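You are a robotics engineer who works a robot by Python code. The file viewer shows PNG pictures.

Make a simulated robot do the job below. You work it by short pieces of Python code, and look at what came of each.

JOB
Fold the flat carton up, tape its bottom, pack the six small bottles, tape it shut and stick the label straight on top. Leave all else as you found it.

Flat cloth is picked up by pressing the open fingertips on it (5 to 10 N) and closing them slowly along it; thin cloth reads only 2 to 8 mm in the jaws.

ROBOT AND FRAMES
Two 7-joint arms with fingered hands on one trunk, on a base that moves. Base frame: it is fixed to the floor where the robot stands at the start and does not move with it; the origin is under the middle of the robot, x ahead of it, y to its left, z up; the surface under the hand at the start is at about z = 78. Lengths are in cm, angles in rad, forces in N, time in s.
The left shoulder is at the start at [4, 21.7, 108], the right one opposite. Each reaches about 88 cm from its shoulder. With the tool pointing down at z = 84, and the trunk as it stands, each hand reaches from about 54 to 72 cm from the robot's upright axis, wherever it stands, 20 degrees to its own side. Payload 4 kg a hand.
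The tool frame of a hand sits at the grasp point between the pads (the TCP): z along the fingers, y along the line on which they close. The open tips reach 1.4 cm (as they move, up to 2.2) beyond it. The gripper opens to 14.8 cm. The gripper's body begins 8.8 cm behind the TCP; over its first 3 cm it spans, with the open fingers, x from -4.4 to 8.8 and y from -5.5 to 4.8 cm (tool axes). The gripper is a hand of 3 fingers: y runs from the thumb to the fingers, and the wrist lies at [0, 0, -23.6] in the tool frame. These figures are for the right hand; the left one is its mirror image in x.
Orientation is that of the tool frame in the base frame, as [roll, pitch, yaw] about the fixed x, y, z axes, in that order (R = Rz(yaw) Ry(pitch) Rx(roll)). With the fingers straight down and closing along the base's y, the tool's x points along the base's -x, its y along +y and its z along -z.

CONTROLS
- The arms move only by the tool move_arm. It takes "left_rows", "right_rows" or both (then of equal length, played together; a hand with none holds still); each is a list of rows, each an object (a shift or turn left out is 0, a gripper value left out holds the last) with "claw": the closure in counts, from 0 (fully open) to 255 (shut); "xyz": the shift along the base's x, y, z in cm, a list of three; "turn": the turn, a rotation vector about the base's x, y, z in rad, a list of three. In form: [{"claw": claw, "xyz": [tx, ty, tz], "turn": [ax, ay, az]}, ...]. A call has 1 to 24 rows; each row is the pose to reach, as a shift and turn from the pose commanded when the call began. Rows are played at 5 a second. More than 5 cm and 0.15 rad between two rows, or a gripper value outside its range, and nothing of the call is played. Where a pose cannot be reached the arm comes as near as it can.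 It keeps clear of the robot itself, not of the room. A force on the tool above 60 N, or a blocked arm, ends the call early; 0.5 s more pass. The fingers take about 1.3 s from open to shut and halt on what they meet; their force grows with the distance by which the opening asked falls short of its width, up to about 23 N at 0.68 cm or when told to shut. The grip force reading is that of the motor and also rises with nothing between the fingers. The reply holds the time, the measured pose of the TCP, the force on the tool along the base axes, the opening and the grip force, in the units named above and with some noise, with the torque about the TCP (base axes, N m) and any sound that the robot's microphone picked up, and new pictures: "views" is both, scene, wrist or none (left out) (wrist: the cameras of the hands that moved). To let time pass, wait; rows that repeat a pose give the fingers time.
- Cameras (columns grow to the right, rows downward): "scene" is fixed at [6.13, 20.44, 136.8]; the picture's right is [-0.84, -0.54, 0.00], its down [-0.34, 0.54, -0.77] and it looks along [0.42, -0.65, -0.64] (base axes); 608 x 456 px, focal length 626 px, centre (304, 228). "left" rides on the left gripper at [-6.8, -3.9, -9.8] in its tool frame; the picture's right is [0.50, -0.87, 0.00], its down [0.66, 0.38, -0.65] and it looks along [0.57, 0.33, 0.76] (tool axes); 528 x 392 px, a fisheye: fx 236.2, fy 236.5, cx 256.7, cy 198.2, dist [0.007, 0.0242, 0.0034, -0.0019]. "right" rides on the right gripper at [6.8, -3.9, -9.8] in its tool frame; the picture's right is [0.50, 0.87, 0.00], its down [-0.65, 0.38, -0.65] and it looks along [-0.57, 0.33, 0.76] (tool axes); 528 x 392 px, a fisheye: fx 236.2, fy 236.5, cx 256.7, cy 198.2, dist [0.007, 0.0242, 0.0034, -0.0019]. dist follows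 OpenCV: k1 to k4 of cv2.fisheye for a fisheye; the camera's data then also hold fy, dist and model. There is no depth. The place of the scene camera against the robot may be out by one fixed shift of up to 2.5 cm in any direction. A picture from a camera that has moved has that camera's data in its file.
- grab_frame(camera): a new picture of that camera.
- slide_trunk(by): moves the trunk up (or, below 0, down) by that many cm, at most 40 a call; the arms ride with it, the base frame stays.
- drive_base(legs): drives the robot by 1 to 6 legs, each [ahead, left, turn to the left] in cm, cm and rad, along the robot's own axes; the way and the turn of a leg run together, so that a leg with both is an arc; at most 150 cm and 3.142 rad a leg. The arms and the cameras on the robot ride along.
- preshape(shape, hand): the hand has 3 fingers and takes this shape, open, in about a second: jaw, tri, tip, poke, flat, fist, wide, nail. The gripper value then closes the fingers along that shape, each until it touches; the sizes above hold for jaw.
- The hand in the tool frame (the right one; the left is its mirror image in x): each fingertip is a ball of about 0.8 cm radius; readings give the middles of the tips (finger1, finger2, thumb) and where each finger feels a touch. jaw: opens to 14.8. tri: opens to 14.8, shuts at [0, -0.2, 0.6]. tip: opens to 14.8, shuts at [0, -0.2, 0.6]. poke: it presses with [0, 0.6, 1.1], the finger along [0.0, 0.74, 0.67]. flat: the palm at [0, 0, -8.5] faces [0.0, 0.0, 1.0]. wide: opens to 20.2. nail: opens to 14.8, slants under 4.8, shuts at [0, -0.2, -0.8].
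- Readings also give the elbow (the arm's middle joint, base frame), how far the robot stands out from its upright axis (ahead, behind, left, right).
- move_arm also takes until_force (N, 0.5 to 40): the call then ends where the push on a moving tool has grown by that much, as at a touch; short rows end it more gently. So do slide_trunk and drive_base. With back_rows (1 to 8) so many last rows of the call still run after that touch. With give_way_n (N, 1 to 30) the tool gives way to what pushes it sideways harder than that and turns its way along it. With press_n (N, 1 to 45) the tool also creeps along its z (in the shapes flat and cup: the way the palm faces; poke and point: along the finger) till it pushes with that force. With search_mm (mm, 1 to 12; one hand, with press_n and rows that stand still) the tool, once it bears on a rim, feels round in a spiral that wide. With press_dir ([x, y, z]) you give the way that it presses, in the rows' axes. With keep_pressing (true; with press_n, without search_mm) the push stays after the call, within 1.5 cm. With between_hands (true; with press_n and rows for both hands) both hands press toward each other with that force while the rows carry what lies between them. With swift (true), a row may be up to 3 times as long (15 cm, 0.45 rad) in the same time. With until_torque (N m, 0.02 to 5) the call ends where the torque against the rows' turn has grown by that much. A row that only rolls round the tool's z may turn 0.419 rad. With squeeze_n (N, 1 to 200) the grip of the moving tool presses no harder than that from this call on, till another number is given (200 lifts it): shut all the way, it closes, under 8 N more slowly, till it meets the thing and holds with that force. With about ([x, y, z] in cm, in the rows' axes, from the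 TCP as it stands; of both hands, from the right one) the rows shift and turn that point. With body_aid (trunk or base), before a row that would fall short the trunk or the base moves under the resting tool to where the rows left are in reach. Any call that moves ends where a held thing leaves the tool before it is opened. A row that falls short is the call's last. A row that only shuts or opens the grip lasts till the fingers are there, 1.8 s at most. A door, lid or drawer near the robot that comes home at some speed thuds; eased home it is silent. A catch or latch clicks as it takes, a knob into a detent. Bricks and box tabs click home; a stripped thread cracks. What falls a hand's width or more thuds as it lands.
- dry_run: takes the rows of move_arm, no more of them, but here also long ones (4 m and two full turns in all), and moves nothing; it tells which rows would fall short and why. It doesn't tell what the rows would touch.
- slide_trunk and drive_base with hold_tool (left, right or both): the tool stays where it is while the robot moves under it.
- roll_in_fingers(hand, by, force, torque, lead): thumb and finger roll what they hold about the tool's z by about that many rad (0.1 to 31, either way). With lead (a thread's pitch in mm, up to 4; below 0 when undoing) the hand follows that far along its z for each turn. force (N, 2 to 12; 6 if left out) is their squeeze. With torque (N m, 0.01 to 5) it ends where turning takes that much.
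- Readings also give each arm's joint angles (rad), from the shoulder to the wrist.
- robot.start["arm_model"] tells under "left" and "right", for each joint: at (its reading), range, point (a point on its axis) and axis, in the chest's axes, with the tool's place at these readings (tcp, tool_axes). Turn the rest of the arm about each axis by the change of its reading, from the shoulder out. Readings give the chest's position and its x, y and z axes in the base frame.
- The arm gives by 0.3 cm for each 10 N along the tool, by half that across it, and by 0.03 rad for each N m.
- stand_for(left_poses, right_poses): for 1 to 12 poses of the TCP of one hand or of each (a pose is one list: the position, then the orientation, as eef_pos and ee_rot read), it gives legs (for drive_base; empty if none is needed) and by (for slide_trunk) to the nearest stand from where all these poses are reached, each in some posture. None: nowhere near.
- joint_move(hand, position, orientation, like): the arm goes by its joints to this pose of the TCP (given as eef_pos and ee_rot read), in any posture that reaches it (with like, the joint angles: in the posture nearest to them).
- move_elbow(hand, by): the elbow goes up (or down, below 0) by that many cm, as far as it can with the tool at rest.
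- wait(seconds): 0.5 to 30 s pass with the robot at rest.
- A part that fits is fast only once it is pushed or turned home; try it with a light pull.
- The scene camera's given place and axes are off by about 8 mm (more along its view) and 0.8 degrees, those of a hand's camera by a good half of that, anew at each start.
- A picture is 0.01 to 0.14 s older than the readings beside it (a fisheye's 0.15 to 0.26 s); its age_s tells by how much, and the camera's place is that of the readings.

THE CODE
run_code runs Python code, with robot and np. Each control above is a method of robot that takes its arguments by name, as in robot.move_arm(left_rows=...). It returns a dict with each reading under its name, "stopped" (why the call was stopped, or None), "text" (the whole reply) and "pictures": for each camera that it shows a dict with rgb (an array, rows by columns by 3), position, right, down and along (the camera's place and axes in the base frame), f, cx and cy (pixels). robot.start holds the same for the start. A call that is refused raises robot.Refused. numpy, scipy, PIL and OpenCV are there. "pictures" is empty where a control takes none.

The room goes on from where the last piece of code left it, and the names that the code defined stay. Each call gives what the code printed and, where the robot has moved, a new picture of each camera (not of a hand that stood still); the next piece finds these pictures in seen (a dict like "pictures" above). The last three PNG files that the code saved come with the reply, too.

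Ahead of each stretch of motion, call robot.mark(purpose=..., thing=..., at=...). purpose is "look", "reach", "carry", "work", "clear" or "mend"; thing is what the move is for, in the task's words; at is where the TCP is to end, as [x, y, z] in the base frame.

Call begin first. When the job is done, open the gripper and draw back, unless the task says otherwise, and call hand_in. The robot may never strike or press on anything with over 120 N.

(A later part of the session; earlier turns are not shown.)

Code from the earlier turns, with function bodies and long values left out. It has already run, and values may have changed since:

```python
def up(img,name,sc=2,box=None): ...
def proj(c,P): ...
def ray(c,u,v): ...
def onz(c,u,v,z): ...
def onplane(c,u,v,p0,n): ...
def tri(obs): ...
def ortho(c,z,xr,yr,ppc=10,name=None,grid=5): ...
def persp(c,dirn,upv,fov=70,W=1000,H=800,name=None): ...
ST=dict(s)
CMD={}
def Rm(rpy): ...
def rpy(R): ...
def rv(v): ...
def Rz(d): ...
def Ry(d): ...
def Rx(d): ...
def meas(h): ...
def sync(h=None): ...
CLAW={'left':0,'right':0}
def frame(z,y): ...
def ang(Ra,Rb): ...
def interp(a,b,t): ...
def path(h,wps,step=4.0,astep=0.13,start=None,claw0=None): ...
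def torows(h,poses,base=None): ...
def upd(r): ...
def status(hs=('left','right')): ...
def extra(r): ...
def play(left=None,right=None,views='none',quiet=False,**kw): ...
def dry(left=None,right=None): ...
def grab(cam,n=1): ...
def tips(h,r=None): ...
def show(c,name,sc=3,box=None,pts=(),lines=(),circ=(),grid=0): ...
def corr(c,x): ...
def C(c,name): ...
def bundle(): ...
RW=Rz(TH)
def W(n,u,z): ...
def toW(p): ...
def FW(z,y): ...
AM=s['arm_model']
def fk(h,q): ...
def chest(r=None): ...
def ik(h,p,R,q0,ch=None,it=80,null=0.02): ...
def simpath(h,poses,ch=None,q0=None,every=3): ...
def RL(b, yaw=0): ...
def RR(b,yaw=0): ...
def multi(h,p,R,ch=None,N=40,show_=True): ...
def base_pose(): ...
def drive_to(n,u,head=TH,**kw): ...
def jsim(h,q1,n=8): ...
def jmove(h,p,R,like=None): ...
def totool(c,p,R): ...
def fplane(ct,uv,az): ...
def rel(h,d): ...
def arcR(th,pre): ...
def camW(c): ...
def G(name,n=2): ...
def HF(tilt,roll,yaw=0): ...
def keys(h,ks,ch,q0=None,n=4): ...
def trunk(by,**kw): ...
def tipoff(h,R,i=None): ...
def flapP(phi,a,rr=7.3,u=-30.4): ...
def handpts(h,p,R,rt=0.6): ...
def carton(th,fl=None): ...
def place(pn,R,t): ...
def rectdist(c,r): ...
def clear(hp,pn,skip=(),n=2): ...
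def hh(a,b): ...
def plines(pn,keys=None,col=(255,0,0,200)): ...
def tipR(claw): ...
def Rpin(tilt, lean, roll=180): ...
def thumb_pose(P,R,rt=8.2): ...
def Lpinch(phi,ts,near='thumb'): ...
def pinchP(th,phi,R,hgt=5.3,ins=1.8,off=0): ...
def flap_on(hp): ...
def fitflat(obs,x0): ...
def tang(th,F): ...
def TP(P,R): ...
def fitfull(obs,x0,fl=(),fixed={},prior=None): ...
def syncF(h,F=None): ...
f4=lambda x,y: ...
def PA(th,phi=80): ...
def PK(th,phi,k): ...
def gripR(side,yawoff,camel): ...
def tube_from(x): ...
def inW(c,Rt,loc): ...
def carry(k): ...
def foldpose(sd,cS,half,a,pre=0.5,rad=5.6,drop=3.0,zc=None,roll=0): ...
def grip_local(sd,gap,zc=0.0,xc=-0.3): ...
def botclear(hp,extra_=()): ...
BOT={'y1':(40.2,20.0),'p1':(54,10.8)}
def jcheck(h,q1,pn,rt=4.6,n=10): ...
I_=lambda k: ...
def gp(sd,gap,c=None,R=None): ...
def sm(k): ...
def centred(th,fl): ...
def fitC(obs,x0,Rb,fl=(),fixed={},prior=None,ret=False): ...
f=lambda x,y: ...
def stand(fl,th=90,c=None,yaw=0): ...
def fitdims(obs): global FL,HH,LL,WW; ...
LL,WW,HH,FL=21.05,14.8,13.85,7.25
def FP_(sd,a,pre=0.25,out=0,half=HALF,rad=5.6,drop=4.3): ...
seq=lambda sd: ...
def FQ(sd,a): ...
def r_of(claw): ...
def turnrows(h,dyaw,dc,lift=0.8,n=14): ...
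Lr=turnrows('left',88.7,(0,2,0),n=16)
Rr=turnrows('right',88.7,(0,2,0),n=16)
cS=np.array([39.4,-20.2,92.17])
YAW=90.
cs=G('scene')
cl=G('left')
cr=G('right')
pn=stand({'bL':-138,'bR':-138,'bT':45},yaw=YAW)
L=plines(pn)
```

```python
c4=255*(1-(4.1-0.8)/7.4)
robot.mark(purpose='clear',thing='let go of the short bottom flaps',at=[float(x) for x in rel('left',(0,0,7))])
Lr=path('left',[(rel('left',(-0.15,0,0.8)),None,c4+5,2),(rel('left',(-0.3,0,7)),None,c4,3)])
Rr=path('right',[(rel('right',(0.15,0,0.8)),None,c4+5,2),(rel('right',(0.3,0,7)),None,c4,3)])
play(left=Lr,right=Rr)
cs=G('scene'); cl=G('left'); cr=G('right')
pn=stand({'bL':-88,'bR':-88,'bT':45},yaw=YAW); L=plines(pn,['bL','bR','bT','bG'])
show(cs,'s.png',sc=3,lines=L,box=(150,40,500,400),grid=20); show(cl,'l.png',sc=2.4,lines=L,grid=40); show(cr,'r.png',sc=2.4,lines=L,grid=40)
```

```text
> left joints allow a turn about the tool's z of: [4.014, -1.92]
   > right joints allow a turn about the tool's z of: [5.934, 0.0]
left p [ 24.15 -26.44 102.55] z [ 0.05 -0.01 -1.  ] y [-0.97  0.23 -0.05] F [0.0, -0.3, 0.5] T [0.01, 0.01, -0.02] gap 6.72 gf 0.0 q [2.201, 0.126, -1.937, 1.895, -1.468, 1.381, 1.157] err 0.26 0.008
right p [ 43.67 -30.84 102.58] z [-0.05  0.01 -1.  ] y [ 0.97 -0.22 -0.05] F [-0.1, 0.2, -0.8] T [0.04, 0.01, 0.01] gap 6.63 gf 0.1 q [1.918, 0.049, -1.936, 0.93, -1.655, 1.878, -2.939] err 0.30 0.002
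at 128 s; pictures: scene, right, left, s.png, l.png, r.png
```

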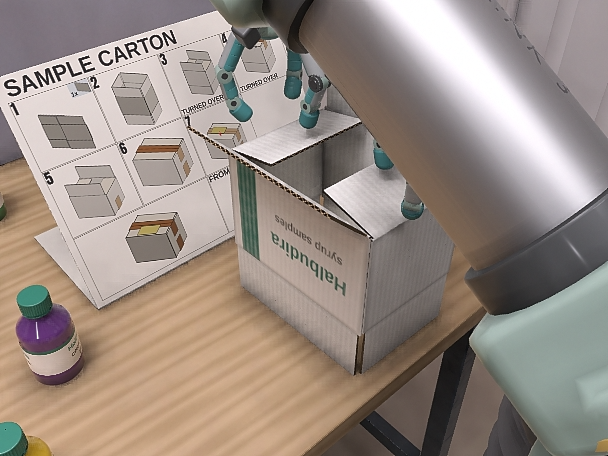

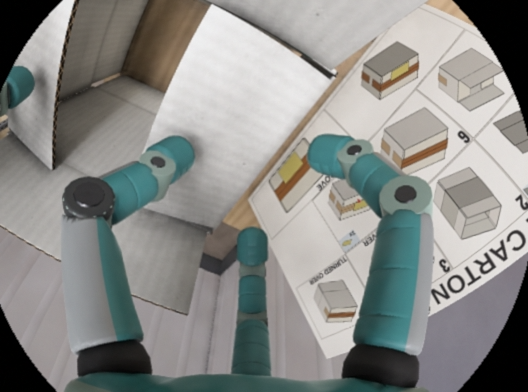

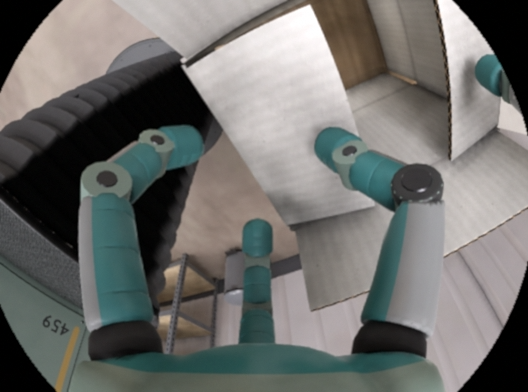

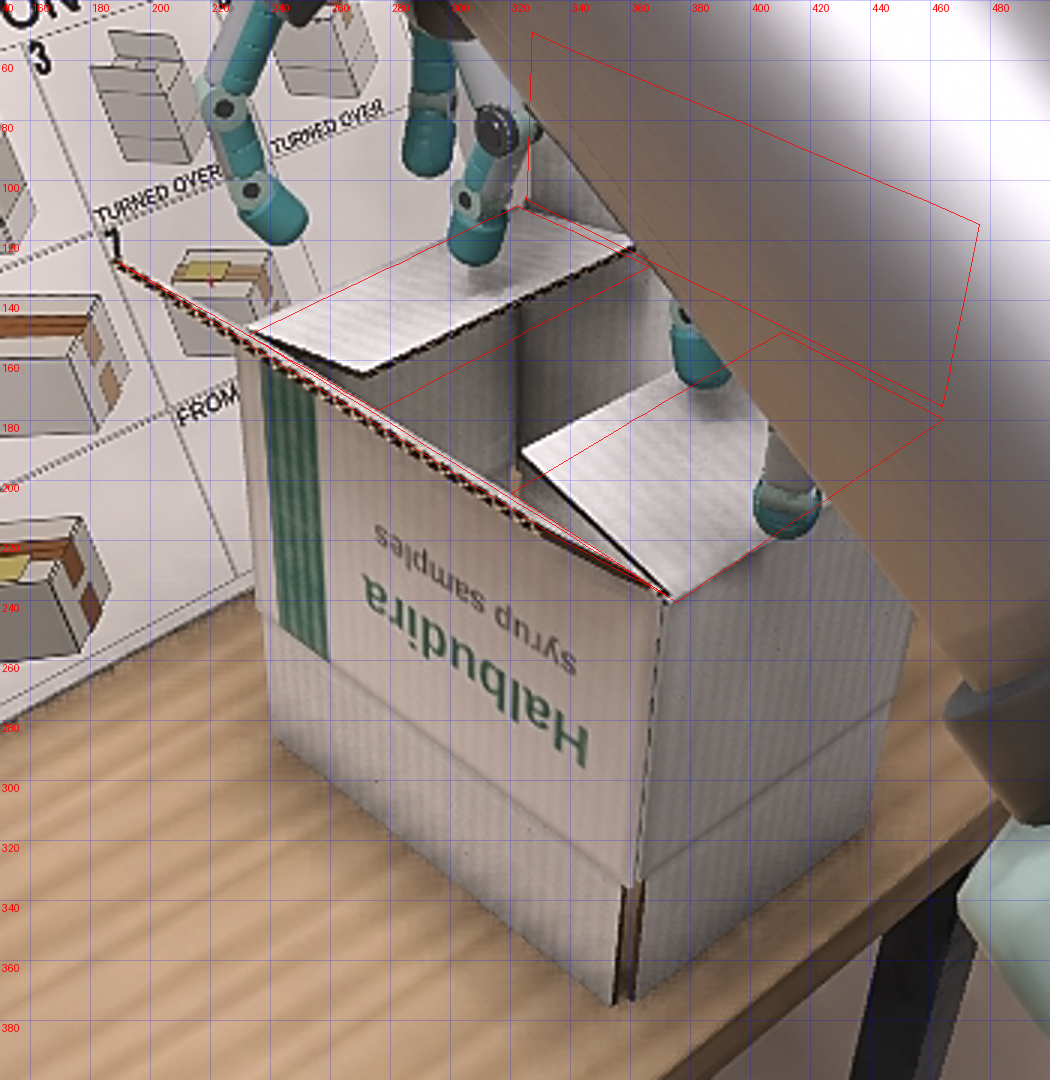

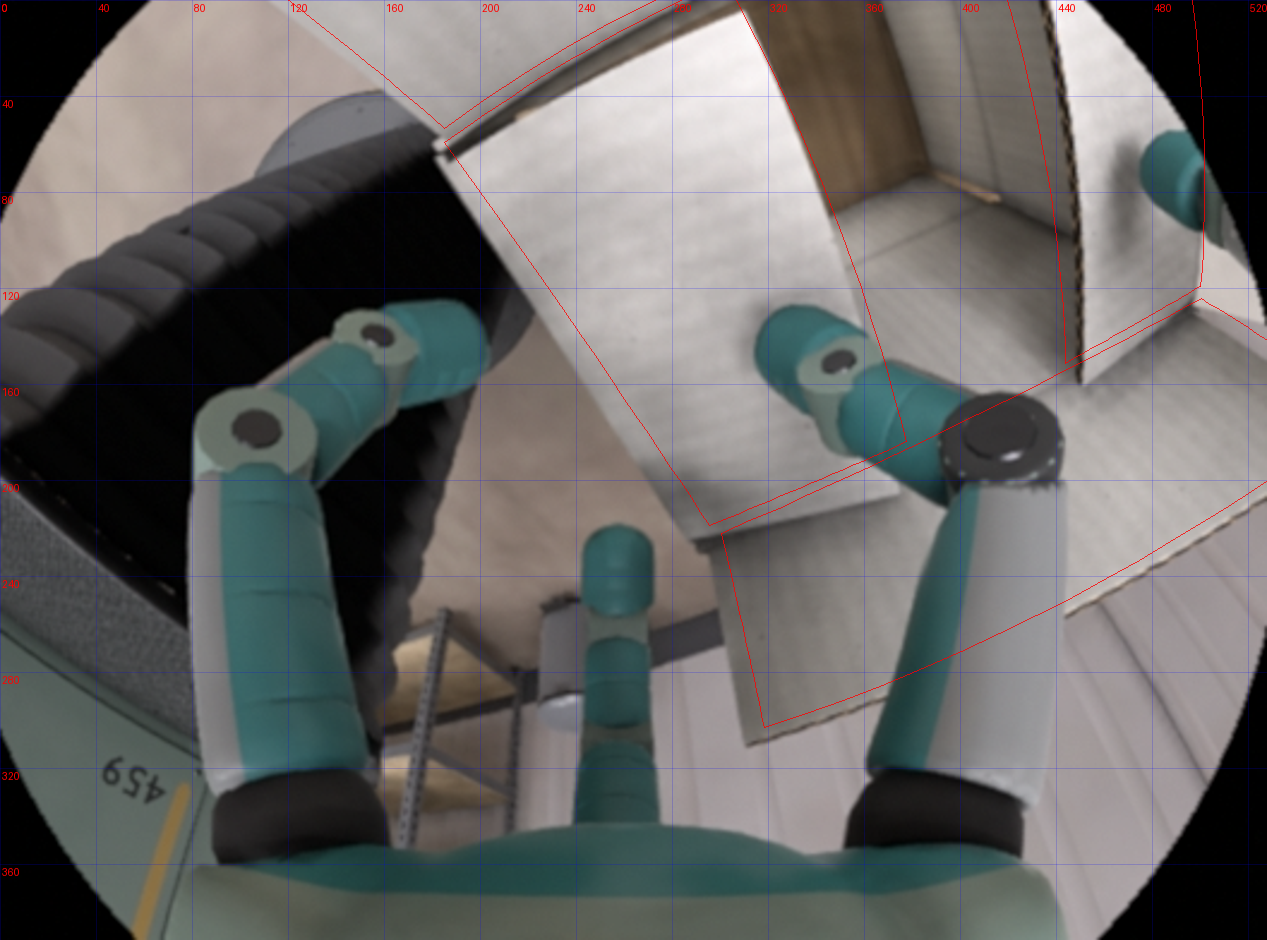

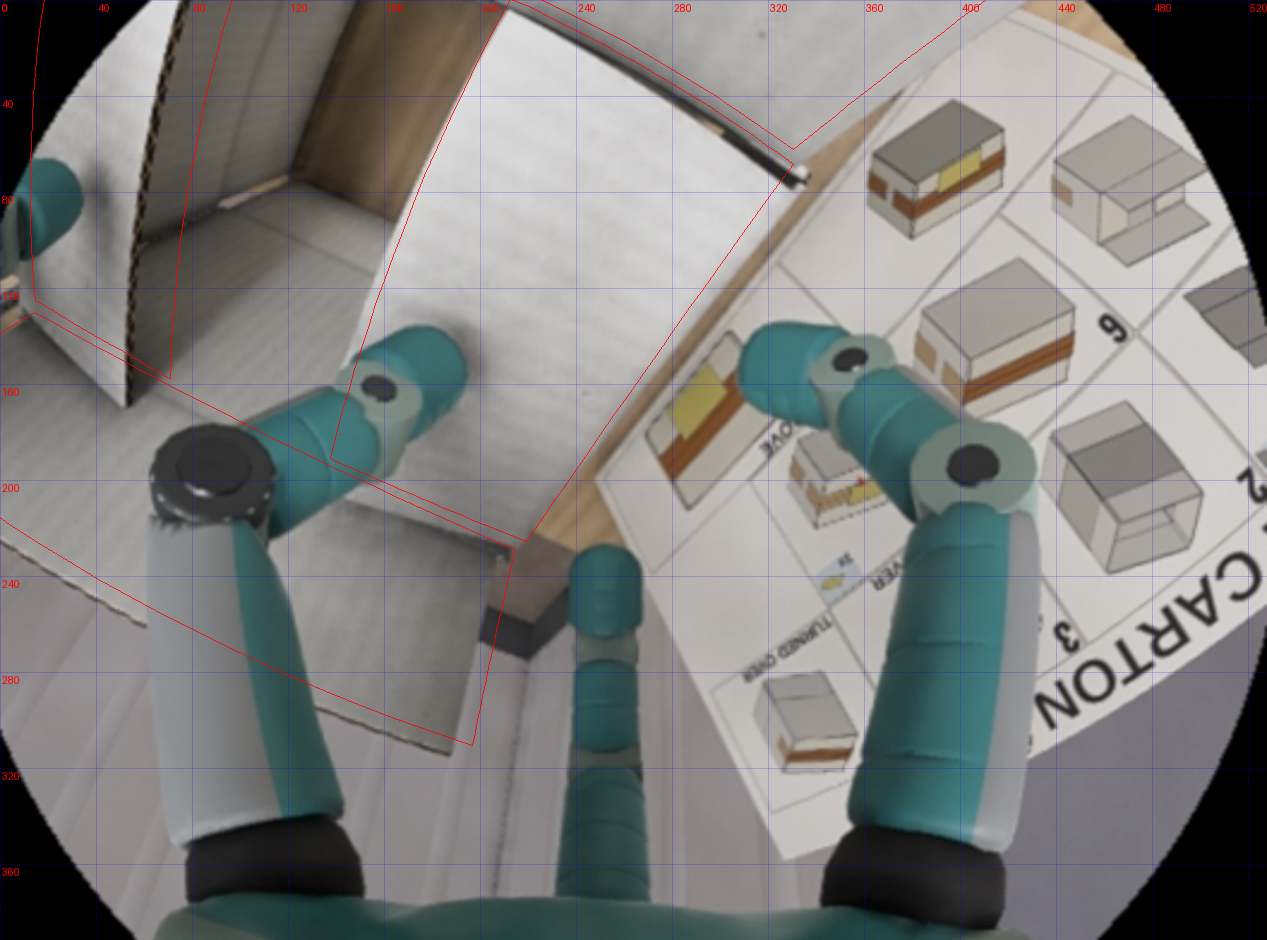

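```python
pn=stand({'bL':-76,'bR':-76,'bT':45},yaw=YAW)
for k in ['bL','bR','bG','bT','tT','tL']:
    print(k,pn[k].round(1).tolist())
    for nm,c in (('s',cs),('l',cl),('r',cr)): print('   ',nm,proj(c,pn[k]).round(0).tolist())
```

```text
bL [[28.9, -13.1, 98.8], [28.9, -27.3, 98.8], [35.9, -27.3, 100.5], [35.9, -13.1, 100.5]]
    s [[376.0, 241.0], [464.0, 180.0], [414.0, 140.0], [322.0, 193.0]]
    l [[185.0, 60.0], [296.0, 219.0], [383.0, 197.0], [305.0, -12.0]]
    r [[30.0, -56.0], [15.0, 125.0], [58.0, 167.0], [90.0, -45.0]]
bR [[49.9, -27.3, 98.8], [49.9, -13.1, 98.8], [42.9, -13.1, 100.5], [42.9, -27.3, 100.5]]
    s [[323.0, 109.0], [233.0, 152.0], [275.0, 164.0], [366.0, 117.0]]
    l [[500.0, 119.0], [484.0, -62.0], [424.0, -52.0], [457.0, 160.0]]
    r [[219.0, 226.0], [330.0, 68.0], [210.0, -3.0], [132.0, 205.0]]
bG [[29.1, -27.6, 99.1], [49.7, -27.6, 99.1], [49.7, -27.6, 106.3], [29.1, -27.6, 106.3]]
    s [[464.0, 175.0], [326.0, 107.0], [327.0, 51.0], [477.0, 115.0]]
    l [[300.0, 222.0], [501.0, 124.0], [569.0, 171.0], [319.0, 303.0]]
    r [[14.0, 130.0], [215.0, 229.0], [197.0, 311.0], [-53.0, 178.0]]
bT [[49.7, -12.8, 99.1], [29.1, -12.8, 99.1], [29.1, -7.7, 104.2], [49.7, -7.7, 104.2]]
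    s [[232.0, 151.0], [372.0, 238.0], [336.0, 219.0], [189.0, 127.0]]
    l [[484.0, -67.0], [185.0, 53.0], [70.0, -38.0], [-10000.0, -10000.0]]
    r [[331.0, 62.0], [30.0, -61.0], [-10000.0, -10000.0], [448.0, -27.0]]
tT [[49.7, -12.8, 85.2], [29.1, -12.8, 85.2], [29.1, -12.8, 78.0], [49.7, -12.8, 78.0]]
    s [[240.0, 245.0], [362.0, 337.0], [358.0, 378.0], [243.0, 286.0]]
    l [[381.0, -34.0], [216.0, 43.0], [222.0, 41.0], [355.0, -23.0]]
    r [[299.0, 49.0], [134.0, -30.0], [160.0, -19.0], [293.0, 46.0]]
tL [[28.9, -13.1, 85.5], [28.9, -27.3, 85.5], [28.9, -27.3, 78.3], [28.9, -13.1, 78.3]]
    s [[366.0, 335.0], [446.0, 271.0], [437.0, 313.0], [361.0, 377.0]]
    l [[215.0, 47.0], [278.0, 146.0], [273.0, 125.0], [221.0, 44.0]]
    r [[129.0, -29.0], [96.0, 84.0], [124.0, 72.0], [157.0, -18.0]]
at 128 s; pictures: none, as the robot has not moved
```

```python
S=lambda x,y:(150+x/3,40+y/3); Q=lambda x,y:(x/2.4,y/2.4)
obs=[(cs,'bL',0,*S(672,598)),(cs,'bL',3,*S(520,454)),(cs,'bR',1,*S(248,331)),(cs,'bR',2,*S(364,373)),(cs,'bR',3,*S(634,246)),(cs,'bT',3,*S(116,262)),(cs,'tT',2,*S(615,1004)),(cs,'tL',3,*S(632,1000)),(cs,'tL',2,*S(870,824)),(cs,'tT',3,*S(274,738)),
 (cl,'bL',0,*Q(443,162)),(cl,'bL',1,*Q(697,538)),(cl,'bL',2,*Q(899,494)),(cl,'bG',3,*Q(748,745)),(cl,'bR',3,*Q(1082,383)),(cl,'bR',0,*Q(1195,303)),
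 (cr,'bR',1,*Q(792,188)),(cr,'bR',0,*Q(512,548)),(cr,'bG',2,*Q(450,753)),(cr,'bL',2,*Q(129,407)),(cr,'bL',1,*Q(28,308))]
x,pn=fitC(obs,[39.4,-20.2,92.17,0,0,90,90,-76,-76,45,0],Ry(90),fl=('bL','bR','bT','bG'),prior=lambda x,pn:[(x[2]-92.17)*20,x[3]*10,x[4]*10])
for k in 'GRTL': print(k,pn[k].round(2).tolist())
```

```text
[ 39.28 -20.45  92.26  -0.07  -0.02  89.7   87.2  -77.19 -78.43  47.75   2.07] res [ 1.  -1.5  1.2 -1.4  0.9 -1.3  1.5  0.9  7.8 -1.5 -0.1 -0.1  2.2  0.7  0.1  0.6  1.1 -1.   2.  -2.4  6.  -7.6  0.7 -0.7  3.8 -1.4  1.4 -1.4 -0.5
  1.  -0.6 -1.7  1.3 -2.7 -1.1 -2.  -1.3 -1.8  0.2 -0.4 -1.  -3.1  1.9 -0.7 -0.2]
G [[28.34, -27.78, 99.17], [49.39, -27.89, 99.2], [49.41, -27.89, 85.35], [28.36, -27.78, 85.32]]
R [[49.39, -27.89, 98.9], [50.19, -13.12, 98.91], [50.21, -13.11, 85.66], [49.41, -27.89, 85.65]]
T [[50.19, -13.12, 99.21], [29.14, -13.01, 99.18], [29.16, -13.0, 85.33], [50.21, -13.11, 85.36]]
L [[29.14, -13.01, 98.88], [28.34, -27.78, 98.87], [28.36, -27.78, 85.62], [29.16, -13.0, 85.63]]
at 128 s; pictures: none, as the robot has not moved
```

```python
cS=np.array([39.28,-20.45,92.2]); YAW=90.
def claw_r(r): return 255*(1-(r-0.8)/7.4)
def minorpinch(h,a,d,fo):
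    """hand straight down over a short wall; thumb centre d below crease on flap folded by a; finger centres fo outside the wall plane"""
    sg=1 if h=='left' else -1   # inward direction along n
    b=np.radians(180-a); x=(1.05+d*np.sin(b))/np.cos(b); r=(x+fo)/1.5; ax=-fo+r/2
    R=RW@frame([0,0,-1],[-sg,0,0])
    return W(cS[0]-sg*(LL/2-ax),cS[1],98.85-d+0.6),R,claw_r(r)
rowsM={}
for h in ('left','right'):
    k1=minorpinch(h,126,2.0,1.35); k2=minorpinch(h,141,3.4,1.0); k3=minorpinch(h,155,4.2,0.85)
    print(h,[ (toW(k[0]).round(2),round(k[2])) for k in (k1,k2,k3)],toW(CMD[h][0]).round(2),CLAW[h])
    rowsM[h]=path(h,[(*k1,4),(*k2,3),(*k3,3)]); rowsM[h]+= [rowsM[h][-1]]*2
dry(rowsM['left'],rowsM['right'])
robot.mark(purpose='work',thing='crease the short bottom flaps further',at=[float(x) for x in rowsM['left'][-1][0]])
play(left=rowsM['left'],right=rowsM['right'])
cl=G('left'); cr=G('right')
L=[]
for a,col in ((140,(0,0,255,200)),(155,(255,0,0,200))):
    pn=stand({'bL':-a,'bR':-a,'bT':47},yaw=YAW); L+=plines(pn,['bL','bR'],col)
show(cl,'l.png',sc=2,lines=L); show(cr,'r.png',sc=2,lines=L)
```

```text
left [(array([ 29.37, -20.45,  97.45]), 147), (array([ 29.46, -20.45,  96.05]), 165), (array([ 29.23, -20.45,  95.25]), 191)] [ 29.53 -20.2  102.77] 141.2837837837838
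right [(array([ 49.19, -20.45,  97.45]), 147), (array([ 49.1 , -20.45,  96.05]), 165), (array([ 49.33, -20.45,  95.25]), 191)] [ 49.27 -20.2  102.77] 141.2837837837838
every row is in reach
left fingertips at the last pose, as now bent (base frame): [[22.5, -22.6, 94.6], [20.9, -29.7, 94.5], [27.9, -27.6, 94.6]]
right fingertips at the last pose, as now bent (base frame): [[46.5, -28.1, 94.5], [44.8, -35.0, 94.5], [39.6, -30.2, 94.5]]
   > left_mean force: [-1.19, 0.03, 3.6]
   > left_touch: [[-1.57, 0.42, 0.32], [1.68, 0.59, 0.41], [-0.08, -1.46, 0.6]]
   > right_mean force: [2.69, -0.91, 3.43]
   > right_touch: [[1.74, 0.71, 0.39], [-1.67, 0.51, 0.25], [-0.08, -1.67, 0.67]]
   > left joints allow a turn about the tool's z of: [4.189, -1.745]
   > right joints allow a turn about the tool's z of: [6.109, -0.175]
left p [ 23.6  -26.54  95.11] z [-0.  0. -1.] y [-0.97  0.23  0.  ] F [-1.9, 0.8, 1.9] T [0.01, -0.03, -0.02] gap 3.36 gf 4.4 q [2.056, 0.096, -2.005, 1.922, -1.555, 1.272, 1.265] err 0.31 0.003
right p [ 43.74 -31.14  95.06] z [ 0.01 -0.   -1.  ] y [ 0.97 -0.23  0.01] F [3.6, -1.0, 0.5] T [0.04, -0.03, 0.0] gap 3.59 gf 9.1 q [1.806, 0.105, -1.922, 1.091, -1.723, 1.674, -2.731] err 0.35 0.006
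at 132 s; pictures: scene, right, left, l.png, r.png
```

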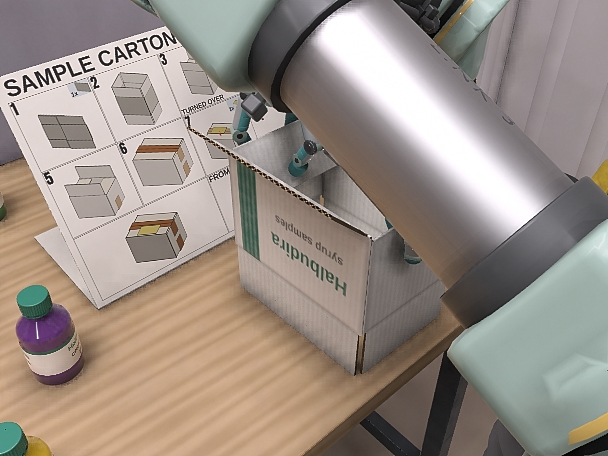

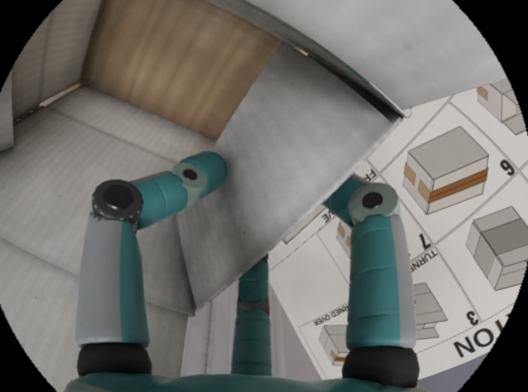

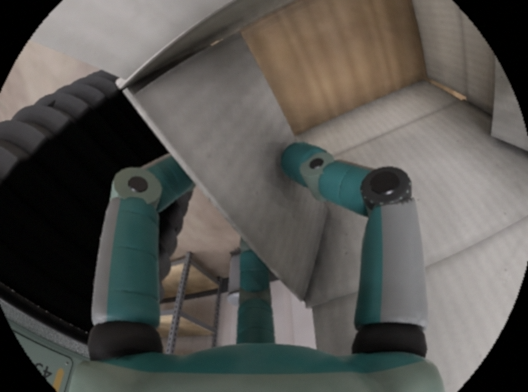

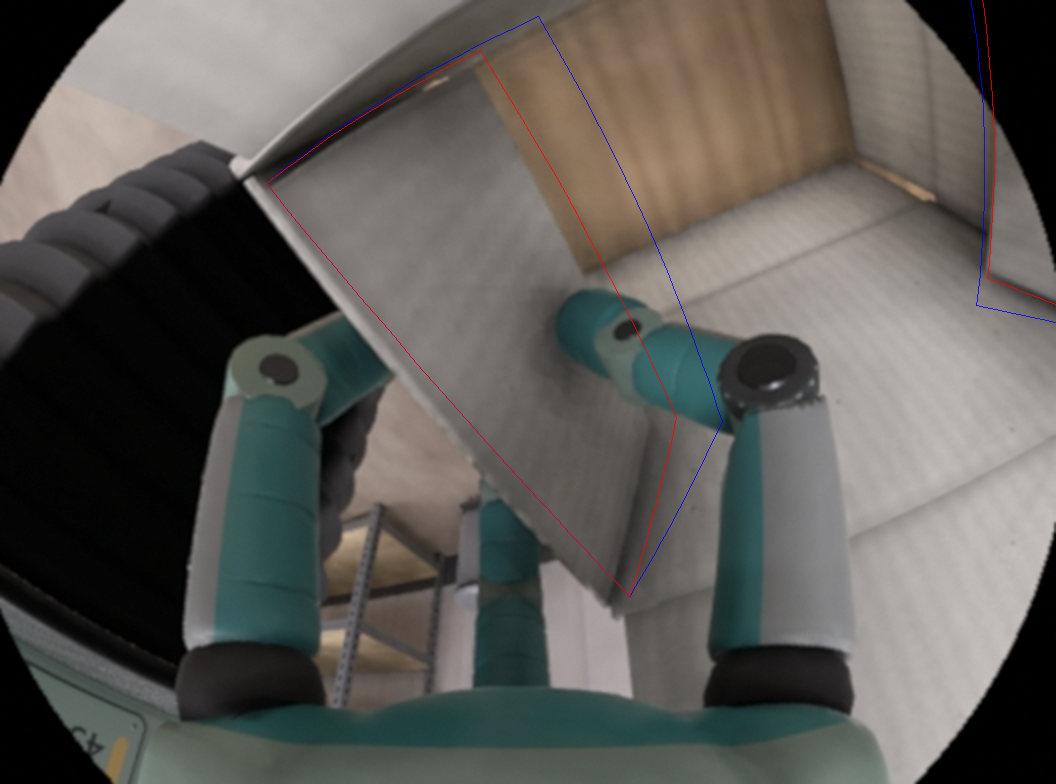

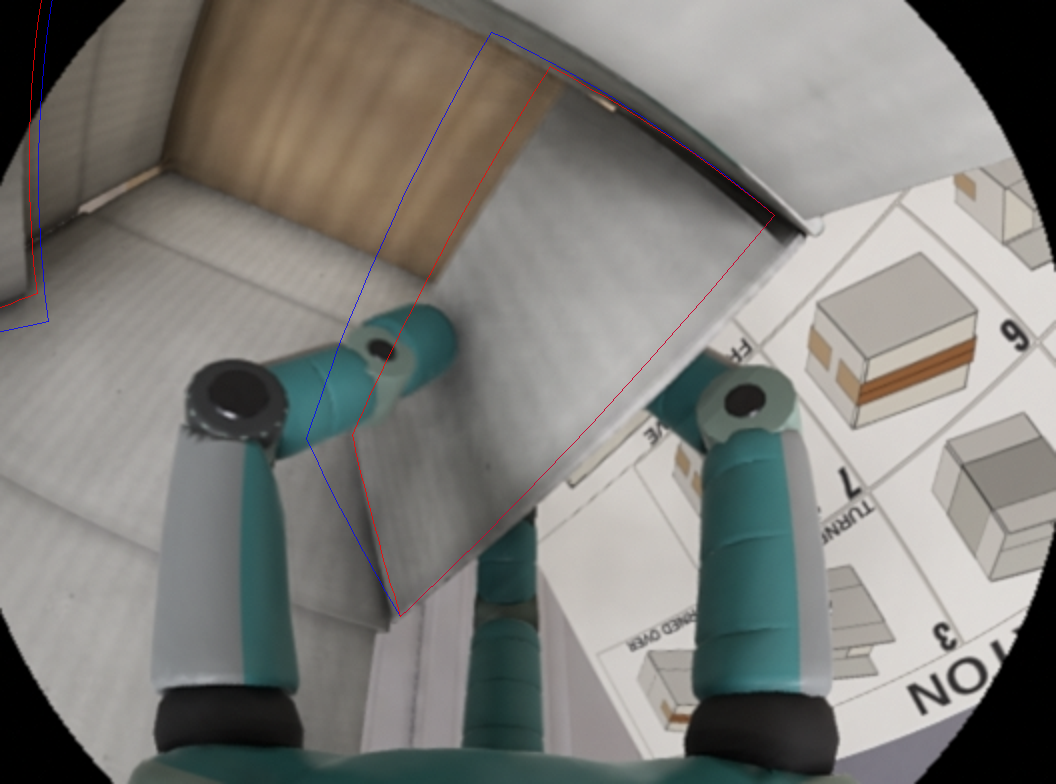

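```python
rowsM={}
for h in ('left','right'):
    k2=minorpinch(h,138,3.0,1.25); k1=minorpinch(h,124,1.5,1.4)
    rowsM[h]=path(h,[(*k2,2),(*k1,1),(k1[0]+[0,0,5.5],None,141,2)])
robot.mark(purpose='clear',thing='let go of the short bottom flaps',at=[float(x) for x in rowsM['left'][-1][0]])
play(left=rowsM['left'],right=rowsM['right'])
cs=G('scene'); cl=G('left'); cr=G('right')
pn=stand({'bL':-90,'bR':-90,'bT':47},yaw=YAW); L=plines(pn,['bL','bR','bT','bG'])
show(cs,'s.png',sc=3,lines=L,box=(150,40,500,400),grid=20); show(cl,'l.png',sc=2.4,lines=L,grid=40); show(cr,'r.png',sc=2.4,lines=L,grid=40)
```

```text
> left joints allow a turn about the tool's z of: [4.014, -1.92]
   > right joints allow a turn about the tool's z of: [5.934, 0.0]
left p [ 23.74 -26.57 103.44] z [-0.  0. -1.] y [-0.97  0.23  0.  ] F [0.2, -0.3, -0.9] T [0.02, 0.0, 0.0] gap 6.53 gf 0.1 q [2.197, 0.126, -1.927, 1.857, -1.414, 1.412, 1.1] err 0.13 0.002
right p [ 43.81 -31.15 103.45] z [ 0. -0. -1.] y [ 0.98 -0.22  0.  ] F [0.6, -0.6, 0.0] T [0.04, 0.03, 0.01] gap 6.73 gf 0.2 q [1.939, 0.08, -1.925, 1.011, -1.669, 1.82, -2.862] err 0.33 0.004
at 134 s; pictures: scene, right, left, s.png, l.png, r.png
```

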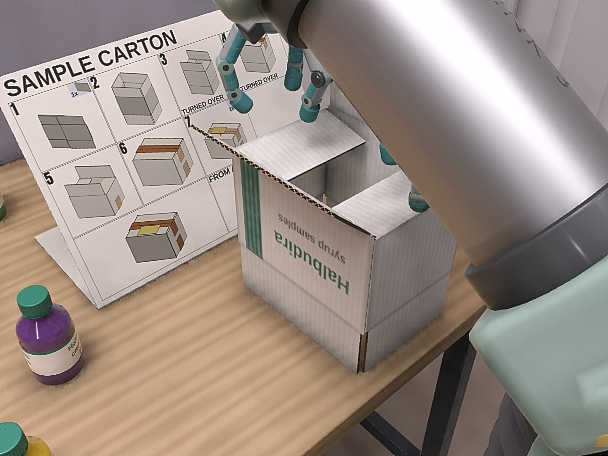

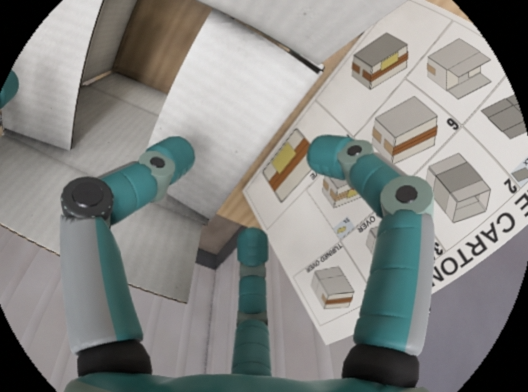

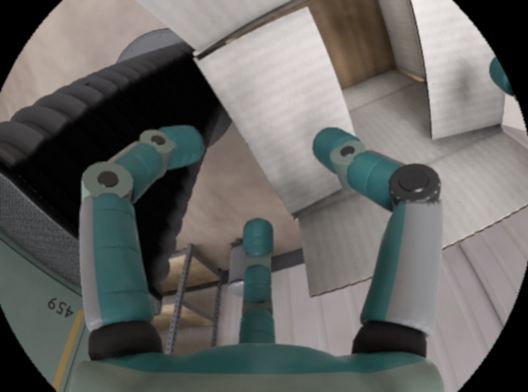

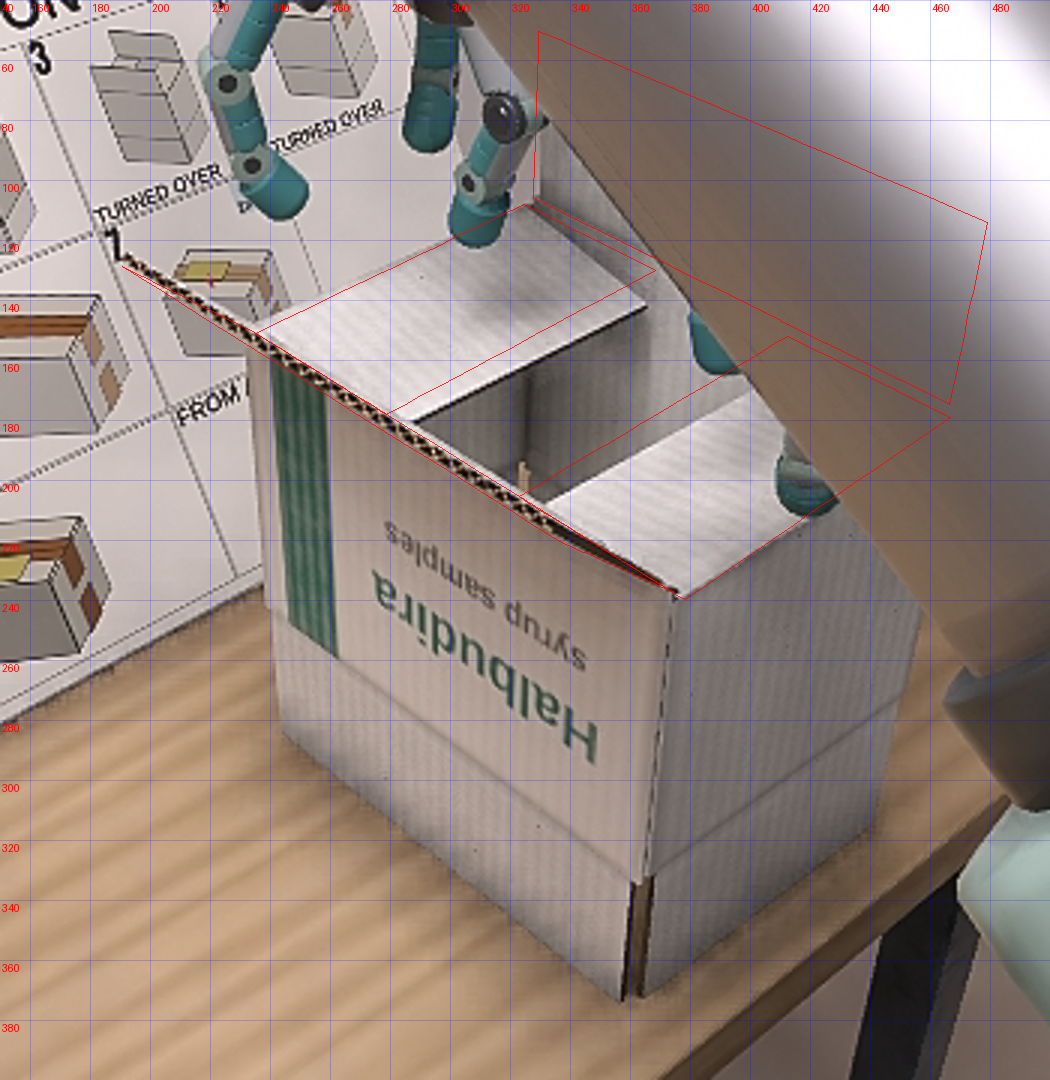

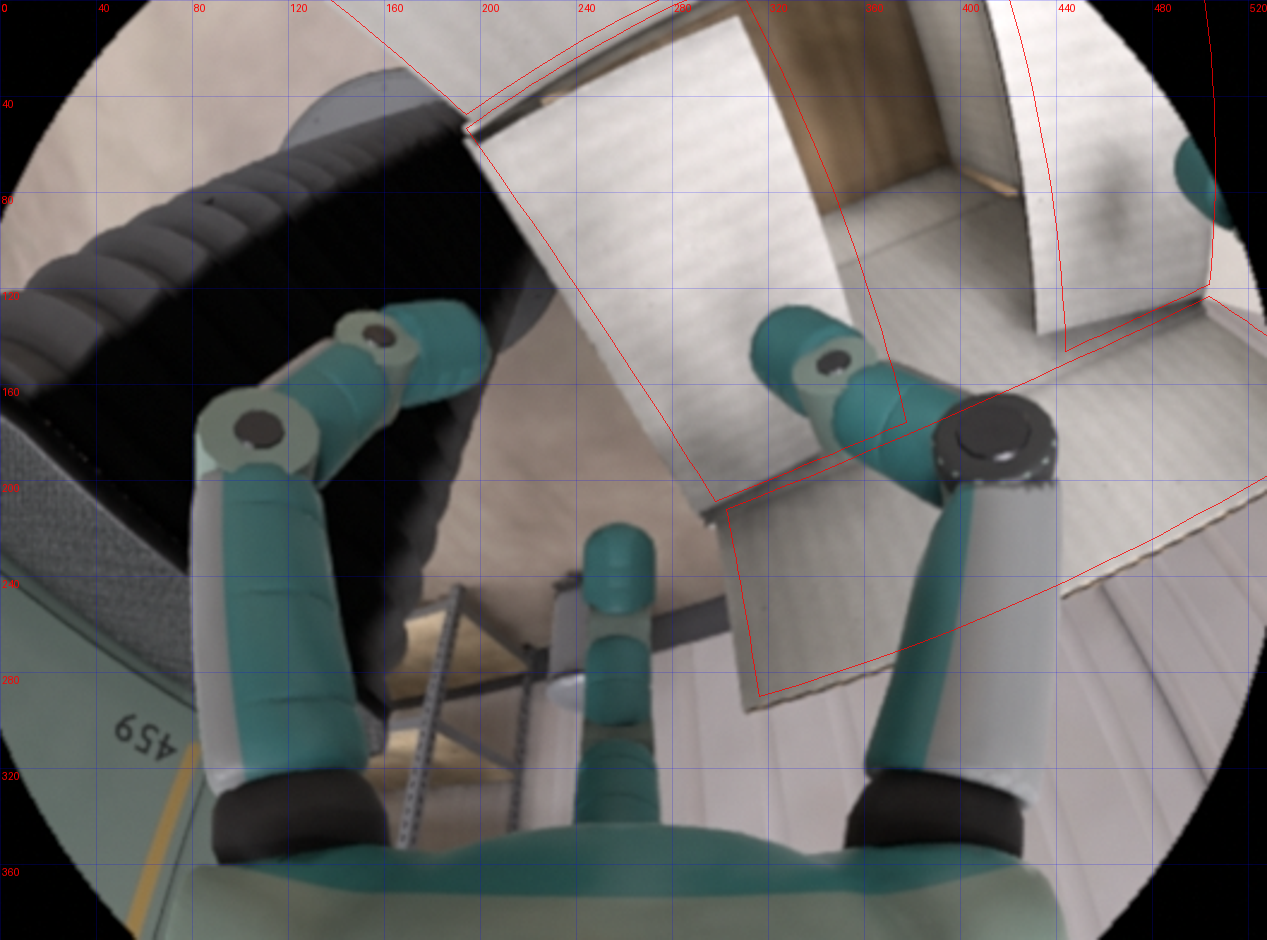

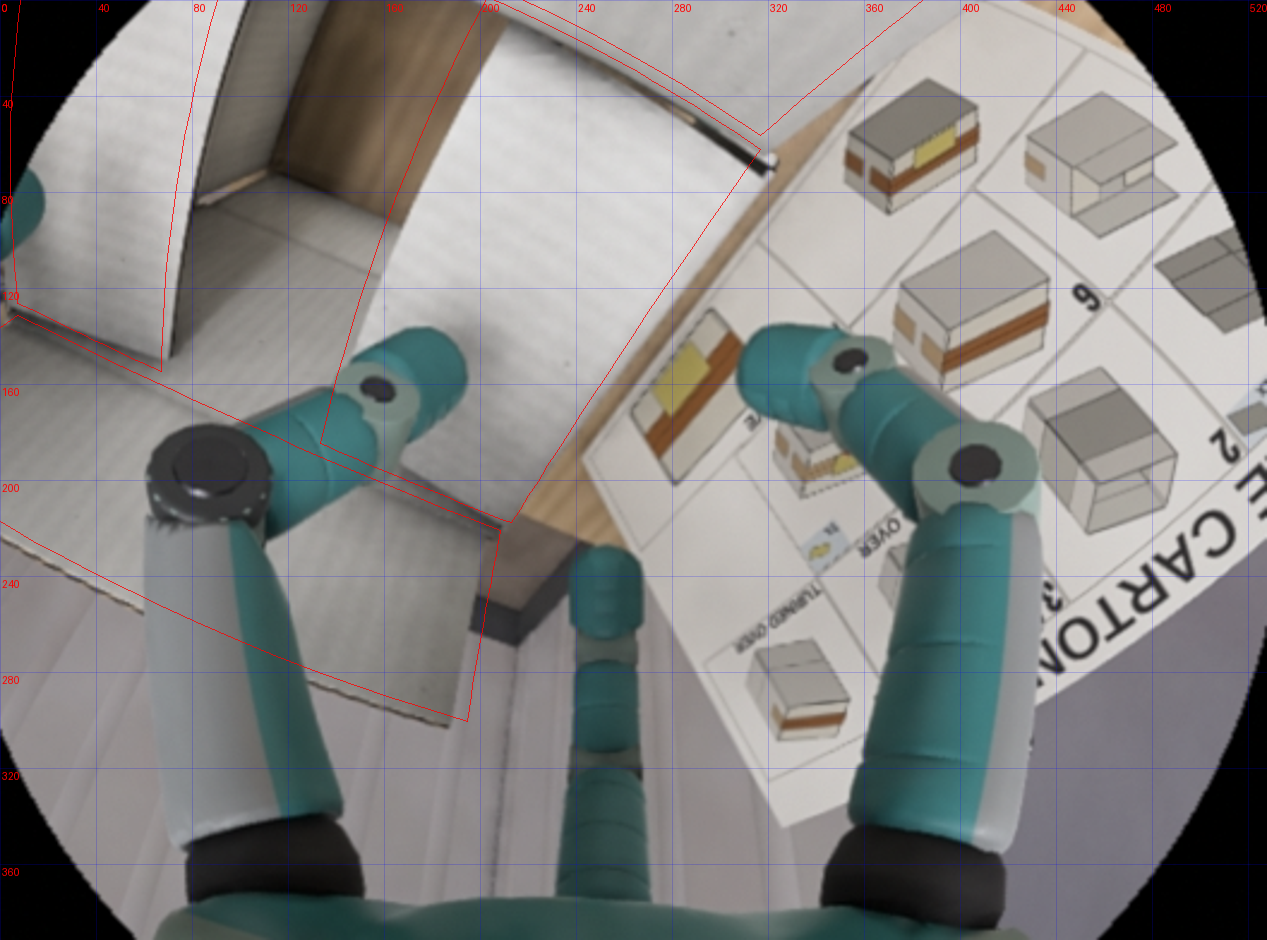

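```python
obs=[(cs,'bL',0,*S(684,597)),(cs,'bR',3,*S(646,306)),(cs,'bT',3,*S(123,256)),(cs,'tT',2,*S(624,1000)),(cs,'tL',3,*S(642,996)),(cs,'tL',2,*S(878,826)),(cs,'tT',3,*S(282,734)),
 (cl,'bL',0,*Q(470,141)),(cl,'bL',1,*Q(705,513)),(cl,'bL',3,*Q(738,15)),(cl,'bG',3,*Q(747,712)),(cl,'bR',3,*Q(1037,334)),(cl,'bR',0,*Q(1203,297)),
 (cr,'bR',1,*Q(768,178)),(cr,'bR',0,*Q(503,527)),(cr,'bG',2,*Q(448,726)),(cr,'bL',2,*Q(170,358)),(cr,'bL',1,*Q(10,306))]
x,pn=fitC(obs,[39.4,-20.2,92.17,0,0,90,90,-96,-96,45,0],Ry(90),fl=('bL','bR','bT','bG'),prior=lambda x,pn:[(x[2]-92.17)*20,x[3]*10,x[4]*10])
for k in 'GRTL': print(k,pn[k].round(2).tolist())
XS=x.copy()
```

```text
[  39.21  -20.76   92.27   -0.06   -0.05   90.1    86.78 -103.81 -101.91   46.82    1.36] res [ 0.3 -2.8  3.7 -0.2  0.7  0.4  1.9  0.5 -0.5  0.3  0.7 -2.9  1.  -1.7  5.9 -3.4  1.1  0.1  0.3 -2.6  0.8 -1.  -0.  -0.7 -0.4 -0.5 -1.5 -4.5 -2.7
 -1.  -1.2 -0.8  0.8 -0.6 -0.   0.4  1.9 -0.6 -0.5]
G [[28.27, -28.18, 99.17], [49.32, -28.14, 99.2], [49.34, -28.13, 85.35], [28.29, -28.17, 85.32]]
R [[49.32, -28.14, 98.9], [50.13, -13.36, 98.91], [50.14, -13.35, 85.66], [49.34, -28.13, 85.65]]
T [[50.13, -13.36, 99.21], [29.08, -13.4, 99.19], [29.1, -13.39, 85.34], [50.15, -13.35, 85.36]]
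L [[29.08, -13.4, 98.89], [28.27, -28.18, 98.87], [28.29, -28.17, 85.62], [29.09, -13.39, 85.64]]
at 134 s; pictures: none, as the robot has not moved
```

```python
print(BOT)
cM=np.array([39.2,-20.77,92.25]); ZM=99.19; HM=7.39
PN=pn
def MJ(sd,a,pre=0.25,out=0,rad=5.6,drop=4.3,dn=0):
    p,R,cl=foldpose(sd,cM,HM,a,pre=pre,rad=rad,drop=drop,zc=ZM); sg=1 if sd=='left' else -1
    return (p+W(dn,sg*out,0),R,cl)
def thumbat(sd,pt,tilt,r):
    """thumb up, hand pointing inward and down by tilt, thumb centre at W point pt"""
    sg=1 if sd=='left' else -1; t=np.radians(tilt)
    R=RW@frame([0,-sg*np.cos(t),-np.sin(t)],[0,sg*np.sin(t),-np.cos(t)])
    return (W(*pt)-R@np.array([0,-r,0.6]),R,claw_r(r))
def chk(h,rows,pn,skip=(),every=1):
    for i,(p,R,c) in enumerate(rows):
        if i%every and i!=len(rows)-1: continue
        hp=handpts(h,p,R,r_of(c)); print(i,toW(p).round(1),clear(hp,pn,skip,2),botclear(hp))
uT=cM[1]+HM
br=lambda gap: thumbat('left',(39.4,uT+1.05+gap,96.6),12,3.5)
def mid(h,pw,tgtR,t): return (W(*pw),interp(CMD[h],(CMD[h][0],tgtR),t)[1])
Lr=path('left',[(*mid('left',(30,-17,108),br(0)[1],0.12),150,2),(*mid('left',(33,-3,108.5),br(0)[1],0.5),165,6),(*mid('left',(38,-2.0,100),br(0)[1],0.85),165,5),(*br(2.0),4)],astep=0.14)
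g0=MJ('right',0,pre=0,out=1.8)
Rr=path('right',[(*mid('right',(48.5,-21,110),g0[1],0.08),140,2),(*mid('right',(45,-35,111),g0[1],0.45),110,6),(*mid('right',(41,-36,103),g0[1],0.8),70,5),(*g0,4)],astep=0.14)
print(len(Lr),len(Rr)); chk('left',Lr,PN); chk('right',Rr,PN); dry(Lr,Rr)
```

```text
{'y1': (40.2, 20.0), 'p1': (54, 10.8)}
17 18
0 [ 29.6 -18.7 105.7] [(4.4, 'fb2', 'bT'), (4.9, 'fb2', 'L')] (36.1, 'th2', 'p1')
1 [ 30. -17. 108.] [(4.5, 'fb2', 'bT'), (6.5, 'fb2', 'T')] (35.8, 'fb2', 'p1')
2 [ 30.5 -14.7 108.1] [(2.8, 'fb2', 'bT'), (6.6, 'fb2', 'T')] (33.7, 'fb2', 'p1')
3 [ 31.  -12.3 108.2] [(1.3, 'fb2', 'bT'), (7.3, 'fb2', 'T')] (31.7, 'fb1', 'y1')
4 [ 31.5 -10.  108.2] [(1.3, 'fb2', 'bT'), (7.6, 'fa2', 'T')] (29.5, 'fb1', 'y1')
5 [ 32.   -7.7 108.3] [(2.8, 'fb2', 'bT'), (8.3, 'fa2', 'T')] (27.4, 'fb1', 'y1')
6 [ 32.5  -5.3 108.4] [(2.7, 'fa2', 'bT'), (9.6, 'fa2', 'T')] (25.4, 'fb0', 'y1')
7 [ 33.   -3.  108.5] [(4.0, 'fa2', 'bT'), (11.2, 'fa2', 'T')] (23.4, 'fb0', 'y1')
8 [ 34.   -2.8 106.8] [(3.2, 'fa2', 'bT'), (10.4, 'fa2', 'T')] (21.3, 'fb0', 'y1')
9 [ 35.   -2.6 105.1] [(3.2, 'fa2', 'bT'), (9.7, 'fa2', 'T')] (19.3, 'fb0', 'y1')
10 [ 36.   -2.4 103.4] [(3.1, 'th2', 'bT'), (9.4, 'fa2', 'T')] (17.6, 'fb0', 'y1')
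11 [ 37.   -2.2 101.7] [(3.0, 'th2', 'bT'), (9.4, 'fa2', 'T')] (15.9, 'palm', 'y1')
12 [ 38.  -2. 100.] [(3.5, 'th2', 'bT'), (9.3, 'th2', 'T')] (13.3, 'body', 'y1')
13 [38.3 -3.8 98.3] [(2.8, 'th2', 'bT'), (7.2, 'th2', 'T')] (11.2, 'body', 'y1')
14 [38.7 -5.5 96.7] [(2.8, 'th2', 'bT'), (5.3, 'th2', 'T')] (8.7, 'body', 'y1')
15 [39.  -7.3 95. ] [(2.8, 'th2', 'bT'), (3.6, 'th2', 'T')] (6.2, 'body', 'y1')
16 [39.4 -9.  93.3] [(1.9, 'th2', 'T'), (2.9, 'th2', 'bT')] (4.0, 'body', 'y1')
0 [ 48.9 -20.7 106.7] [(3.0, 'fb2', 'bG'), (6.0, 'fb2', 'R')] (29.5, 'fa2', 'p1')
1 [ 48.5 -21.  110. ] [(3.4, 'fb2', 'bG'), (8.9, 'fb2', 'R')] (31.8, 'fa2', 'p1')
2 [ 47.9 -23.3 110.2] [(1.4, 'fb2', 'bG'), (8.4, 'fb2', 'G')] (33.8, 'fa2', 'p1')
3 [ 47.3 -25.7 110.3] [(1.2, 'fb2', 'bG'), (8.2, 'fb2', 'G')] (36.0, 'fa2', 'p1')
4 [ 46.7 -28.  110.5] [(2.9, 'fb2', 'bG'), (8.6, 'fb2', 'G')] (38.1, 'fa2', 'p1')
5 [ 46.2 -30.3 110.7] [(3.0, 'fa2', 'bG'), (9.5, 'fb2', 'G')] (40.3, 'fa2', 'p1')
6 [ 45.6 -32.7 110.8] [(3.2, 'fa2', 'bG'), (10.2, 'fa2', 'G')] (42.5, 'fa2', 'p1')
7 [ 45. -35. 111.] [(4.6, 'fa2', 'bG'), (10.9, 'fa2', 'G')] (44.8, 'fa2', 'p1')
8 [ 44.3 -35.2 109.7] [(4.0, 'fa2', 'bG'), (9.7, 'fa2', 'G')] (44.5, 'fa2', 'p1')
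9 [ 43.7 -35.3 108.3] [(3.7, 'fa2', 'bG'), (8.5, 'fa2', 'G')] (44.3, 'fa2', 'p1')
10 [ 43.  -35.5 107. ] [(4.0, 'fa2', 'bG'), (7.5, 'fa2', 'G')] (44.1, 'fa2', 'p1')
11 [ 42.3 -35.7 105.7] [(4.5, 'fa2', 'bG'), (6.6, 'fa2', 'G')] (43.9, 'fa2', 'p1')
12 [ 41.7 -35.8 104.3] [(4.9, 'fa2', 'bG'), (6.0, 'fa2', 'G')] (43.9, 'fa2', 'p1')
13 [ 41. -36. 103.] [(5.1, 'th2', 'bG'), (5.7, 'fa2', 'G')] (43.9, 'fa2', 'p1')
14 [ 40.6 -34.9 101.8] [(4.0, 'th2', 'bG'), (4.5, 'fa2', 'G')] (42.7, 'fa2', 'p1')
15 [ 40.1 -33.8 100.6] [(3.1, 'th2', 'bG'), (3.6, 'fa2', 'G')] (41.6, 'fa2', 'p1')
16 [ 39.6 -32.7  99.4] [(2.3, 'th2', 'bG'), (2.7, 'fa2', 'G')] (40.5, 'fa2', 'p1')
17 [ 39.2 -31.6  98.2] [(1.6, 'th2', 'bG'), (1.7, 'fb2', 'G')] (39.4, 'fa2', 'p1')
every row is in reach
left fingertips at the last pose, as now bent (base frame): [[39.6, -18.7, 91.0], [32.7, -17.1, 91.1], [35.9, -19.2, 97.1]]
right fingertips at the last pose, as now bent (base frame): [[34.8, -39.9, 96.0], [27.9, -38.3, 95.9], [31.4, -39.1, 102.2]]
at 134 s; pictures: scene
```

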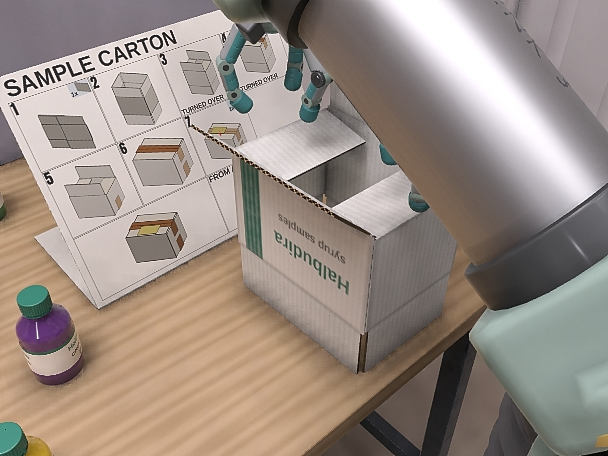

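```python
br=lambda gap: thumbat('left',(39.4,uT+1.05+gap,96.4),18,3.5)
Lr=path('left',[(*mid('left',(30,-17,109),br(0)[1],0.12),150,2),(*mid('left',(33,-3,109.2),br(0)[1],0.5),165,6),(*mid('left',(38,-2.0,100),br(0)[1],0.85),165,5),(*br(1.8),4)],astep=0.14)
Rr=path('right',[(*mid('right',(48.5,-21,111),g0[1],0.08),140,2),(*mid('right',(45,-35,111.5),g0[1],0.45),110,6),(*mid('right',(41,-36,103),g0[1],0.8),70,5),(*g0,4)],astep=0.14)
chk('left',Lr[-3:]+[br(0)],PN)
robot.mark(purpose='reach',thing='long walls and long bottom flaps of the carton',at=[float(x) for x in g0[0]])
play(left=Lr,right=Rr)
cs=G('scene'); cl=G('left'); cr=G('right')
L=plines(PN,['bL','bR','bT','bG','G','T'])
show(cs,'s.png',sc=2,lines=L); show(cl,'l.png',sc=2,lines=L); show(cr,'r.png',sc=2,lines=L)
```

```text
0 [38.7 -5.4 96.6] [(2.7, 'th1', 'bT'), (5.0, 'th2', 'T')] (10.9, 'body', 'y1')
1 [39.  -7.2 94.9] [(2.8, 'th1', 'bT'), (3.4, 'th2', 'T')] (8.5, 'body', 'y1')
2 [39.4 -8.9 93.3] [(1.7, 'th2', 'T'), (2.9, 'th1', 'bT')] (6.3, 'body', 'y1')
3 [ 39.4 -10.7  93.3] [(-0.1, 'th2', 'T'), (1.7, 'th1', 'bT')] (7.0, 'body', 'y1')
   > right hand out of reach, approached as far as the arm can: row 2 (row 2: joint 7 at its end (1 is at the shoulder); short by 0.7 cm and 0.017 rad)
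   > left joints allow a turn about the tool's z of: [3.84, -2.094]
   > right joints allow a turn about the tool's z of: [6.109, 0.0]
left p [ 25.29 -23.48 108.84] z [ 0.07 -0.14 -0.99] y [-0.92  0.37 -0.12] F [0.4, -1.1, -0.1] T [0.01, -0.02, 0.05] gap 6.07 gf 0.0 q [2.292, 0.321, -1.864, 1.967, -1.435, 1.391, 0.929] err 20.04 1.693
right p [ 42.82 -31.7  110.29] z [-0.05  0.11 -0.99] y [ 0.95 -0.31 -0.09] F [-0.2, 0.8, -0.3] T [-0.01, -0.01, 0.02] gap 6.74 gf 0.0 q [2.053, 0.068, -1.997, 0.852, -1.494, 1.974, -2.995] err 18.62 1.941
at 136 s; pictures: scene, right, left, s.png, l.png, r.png
```

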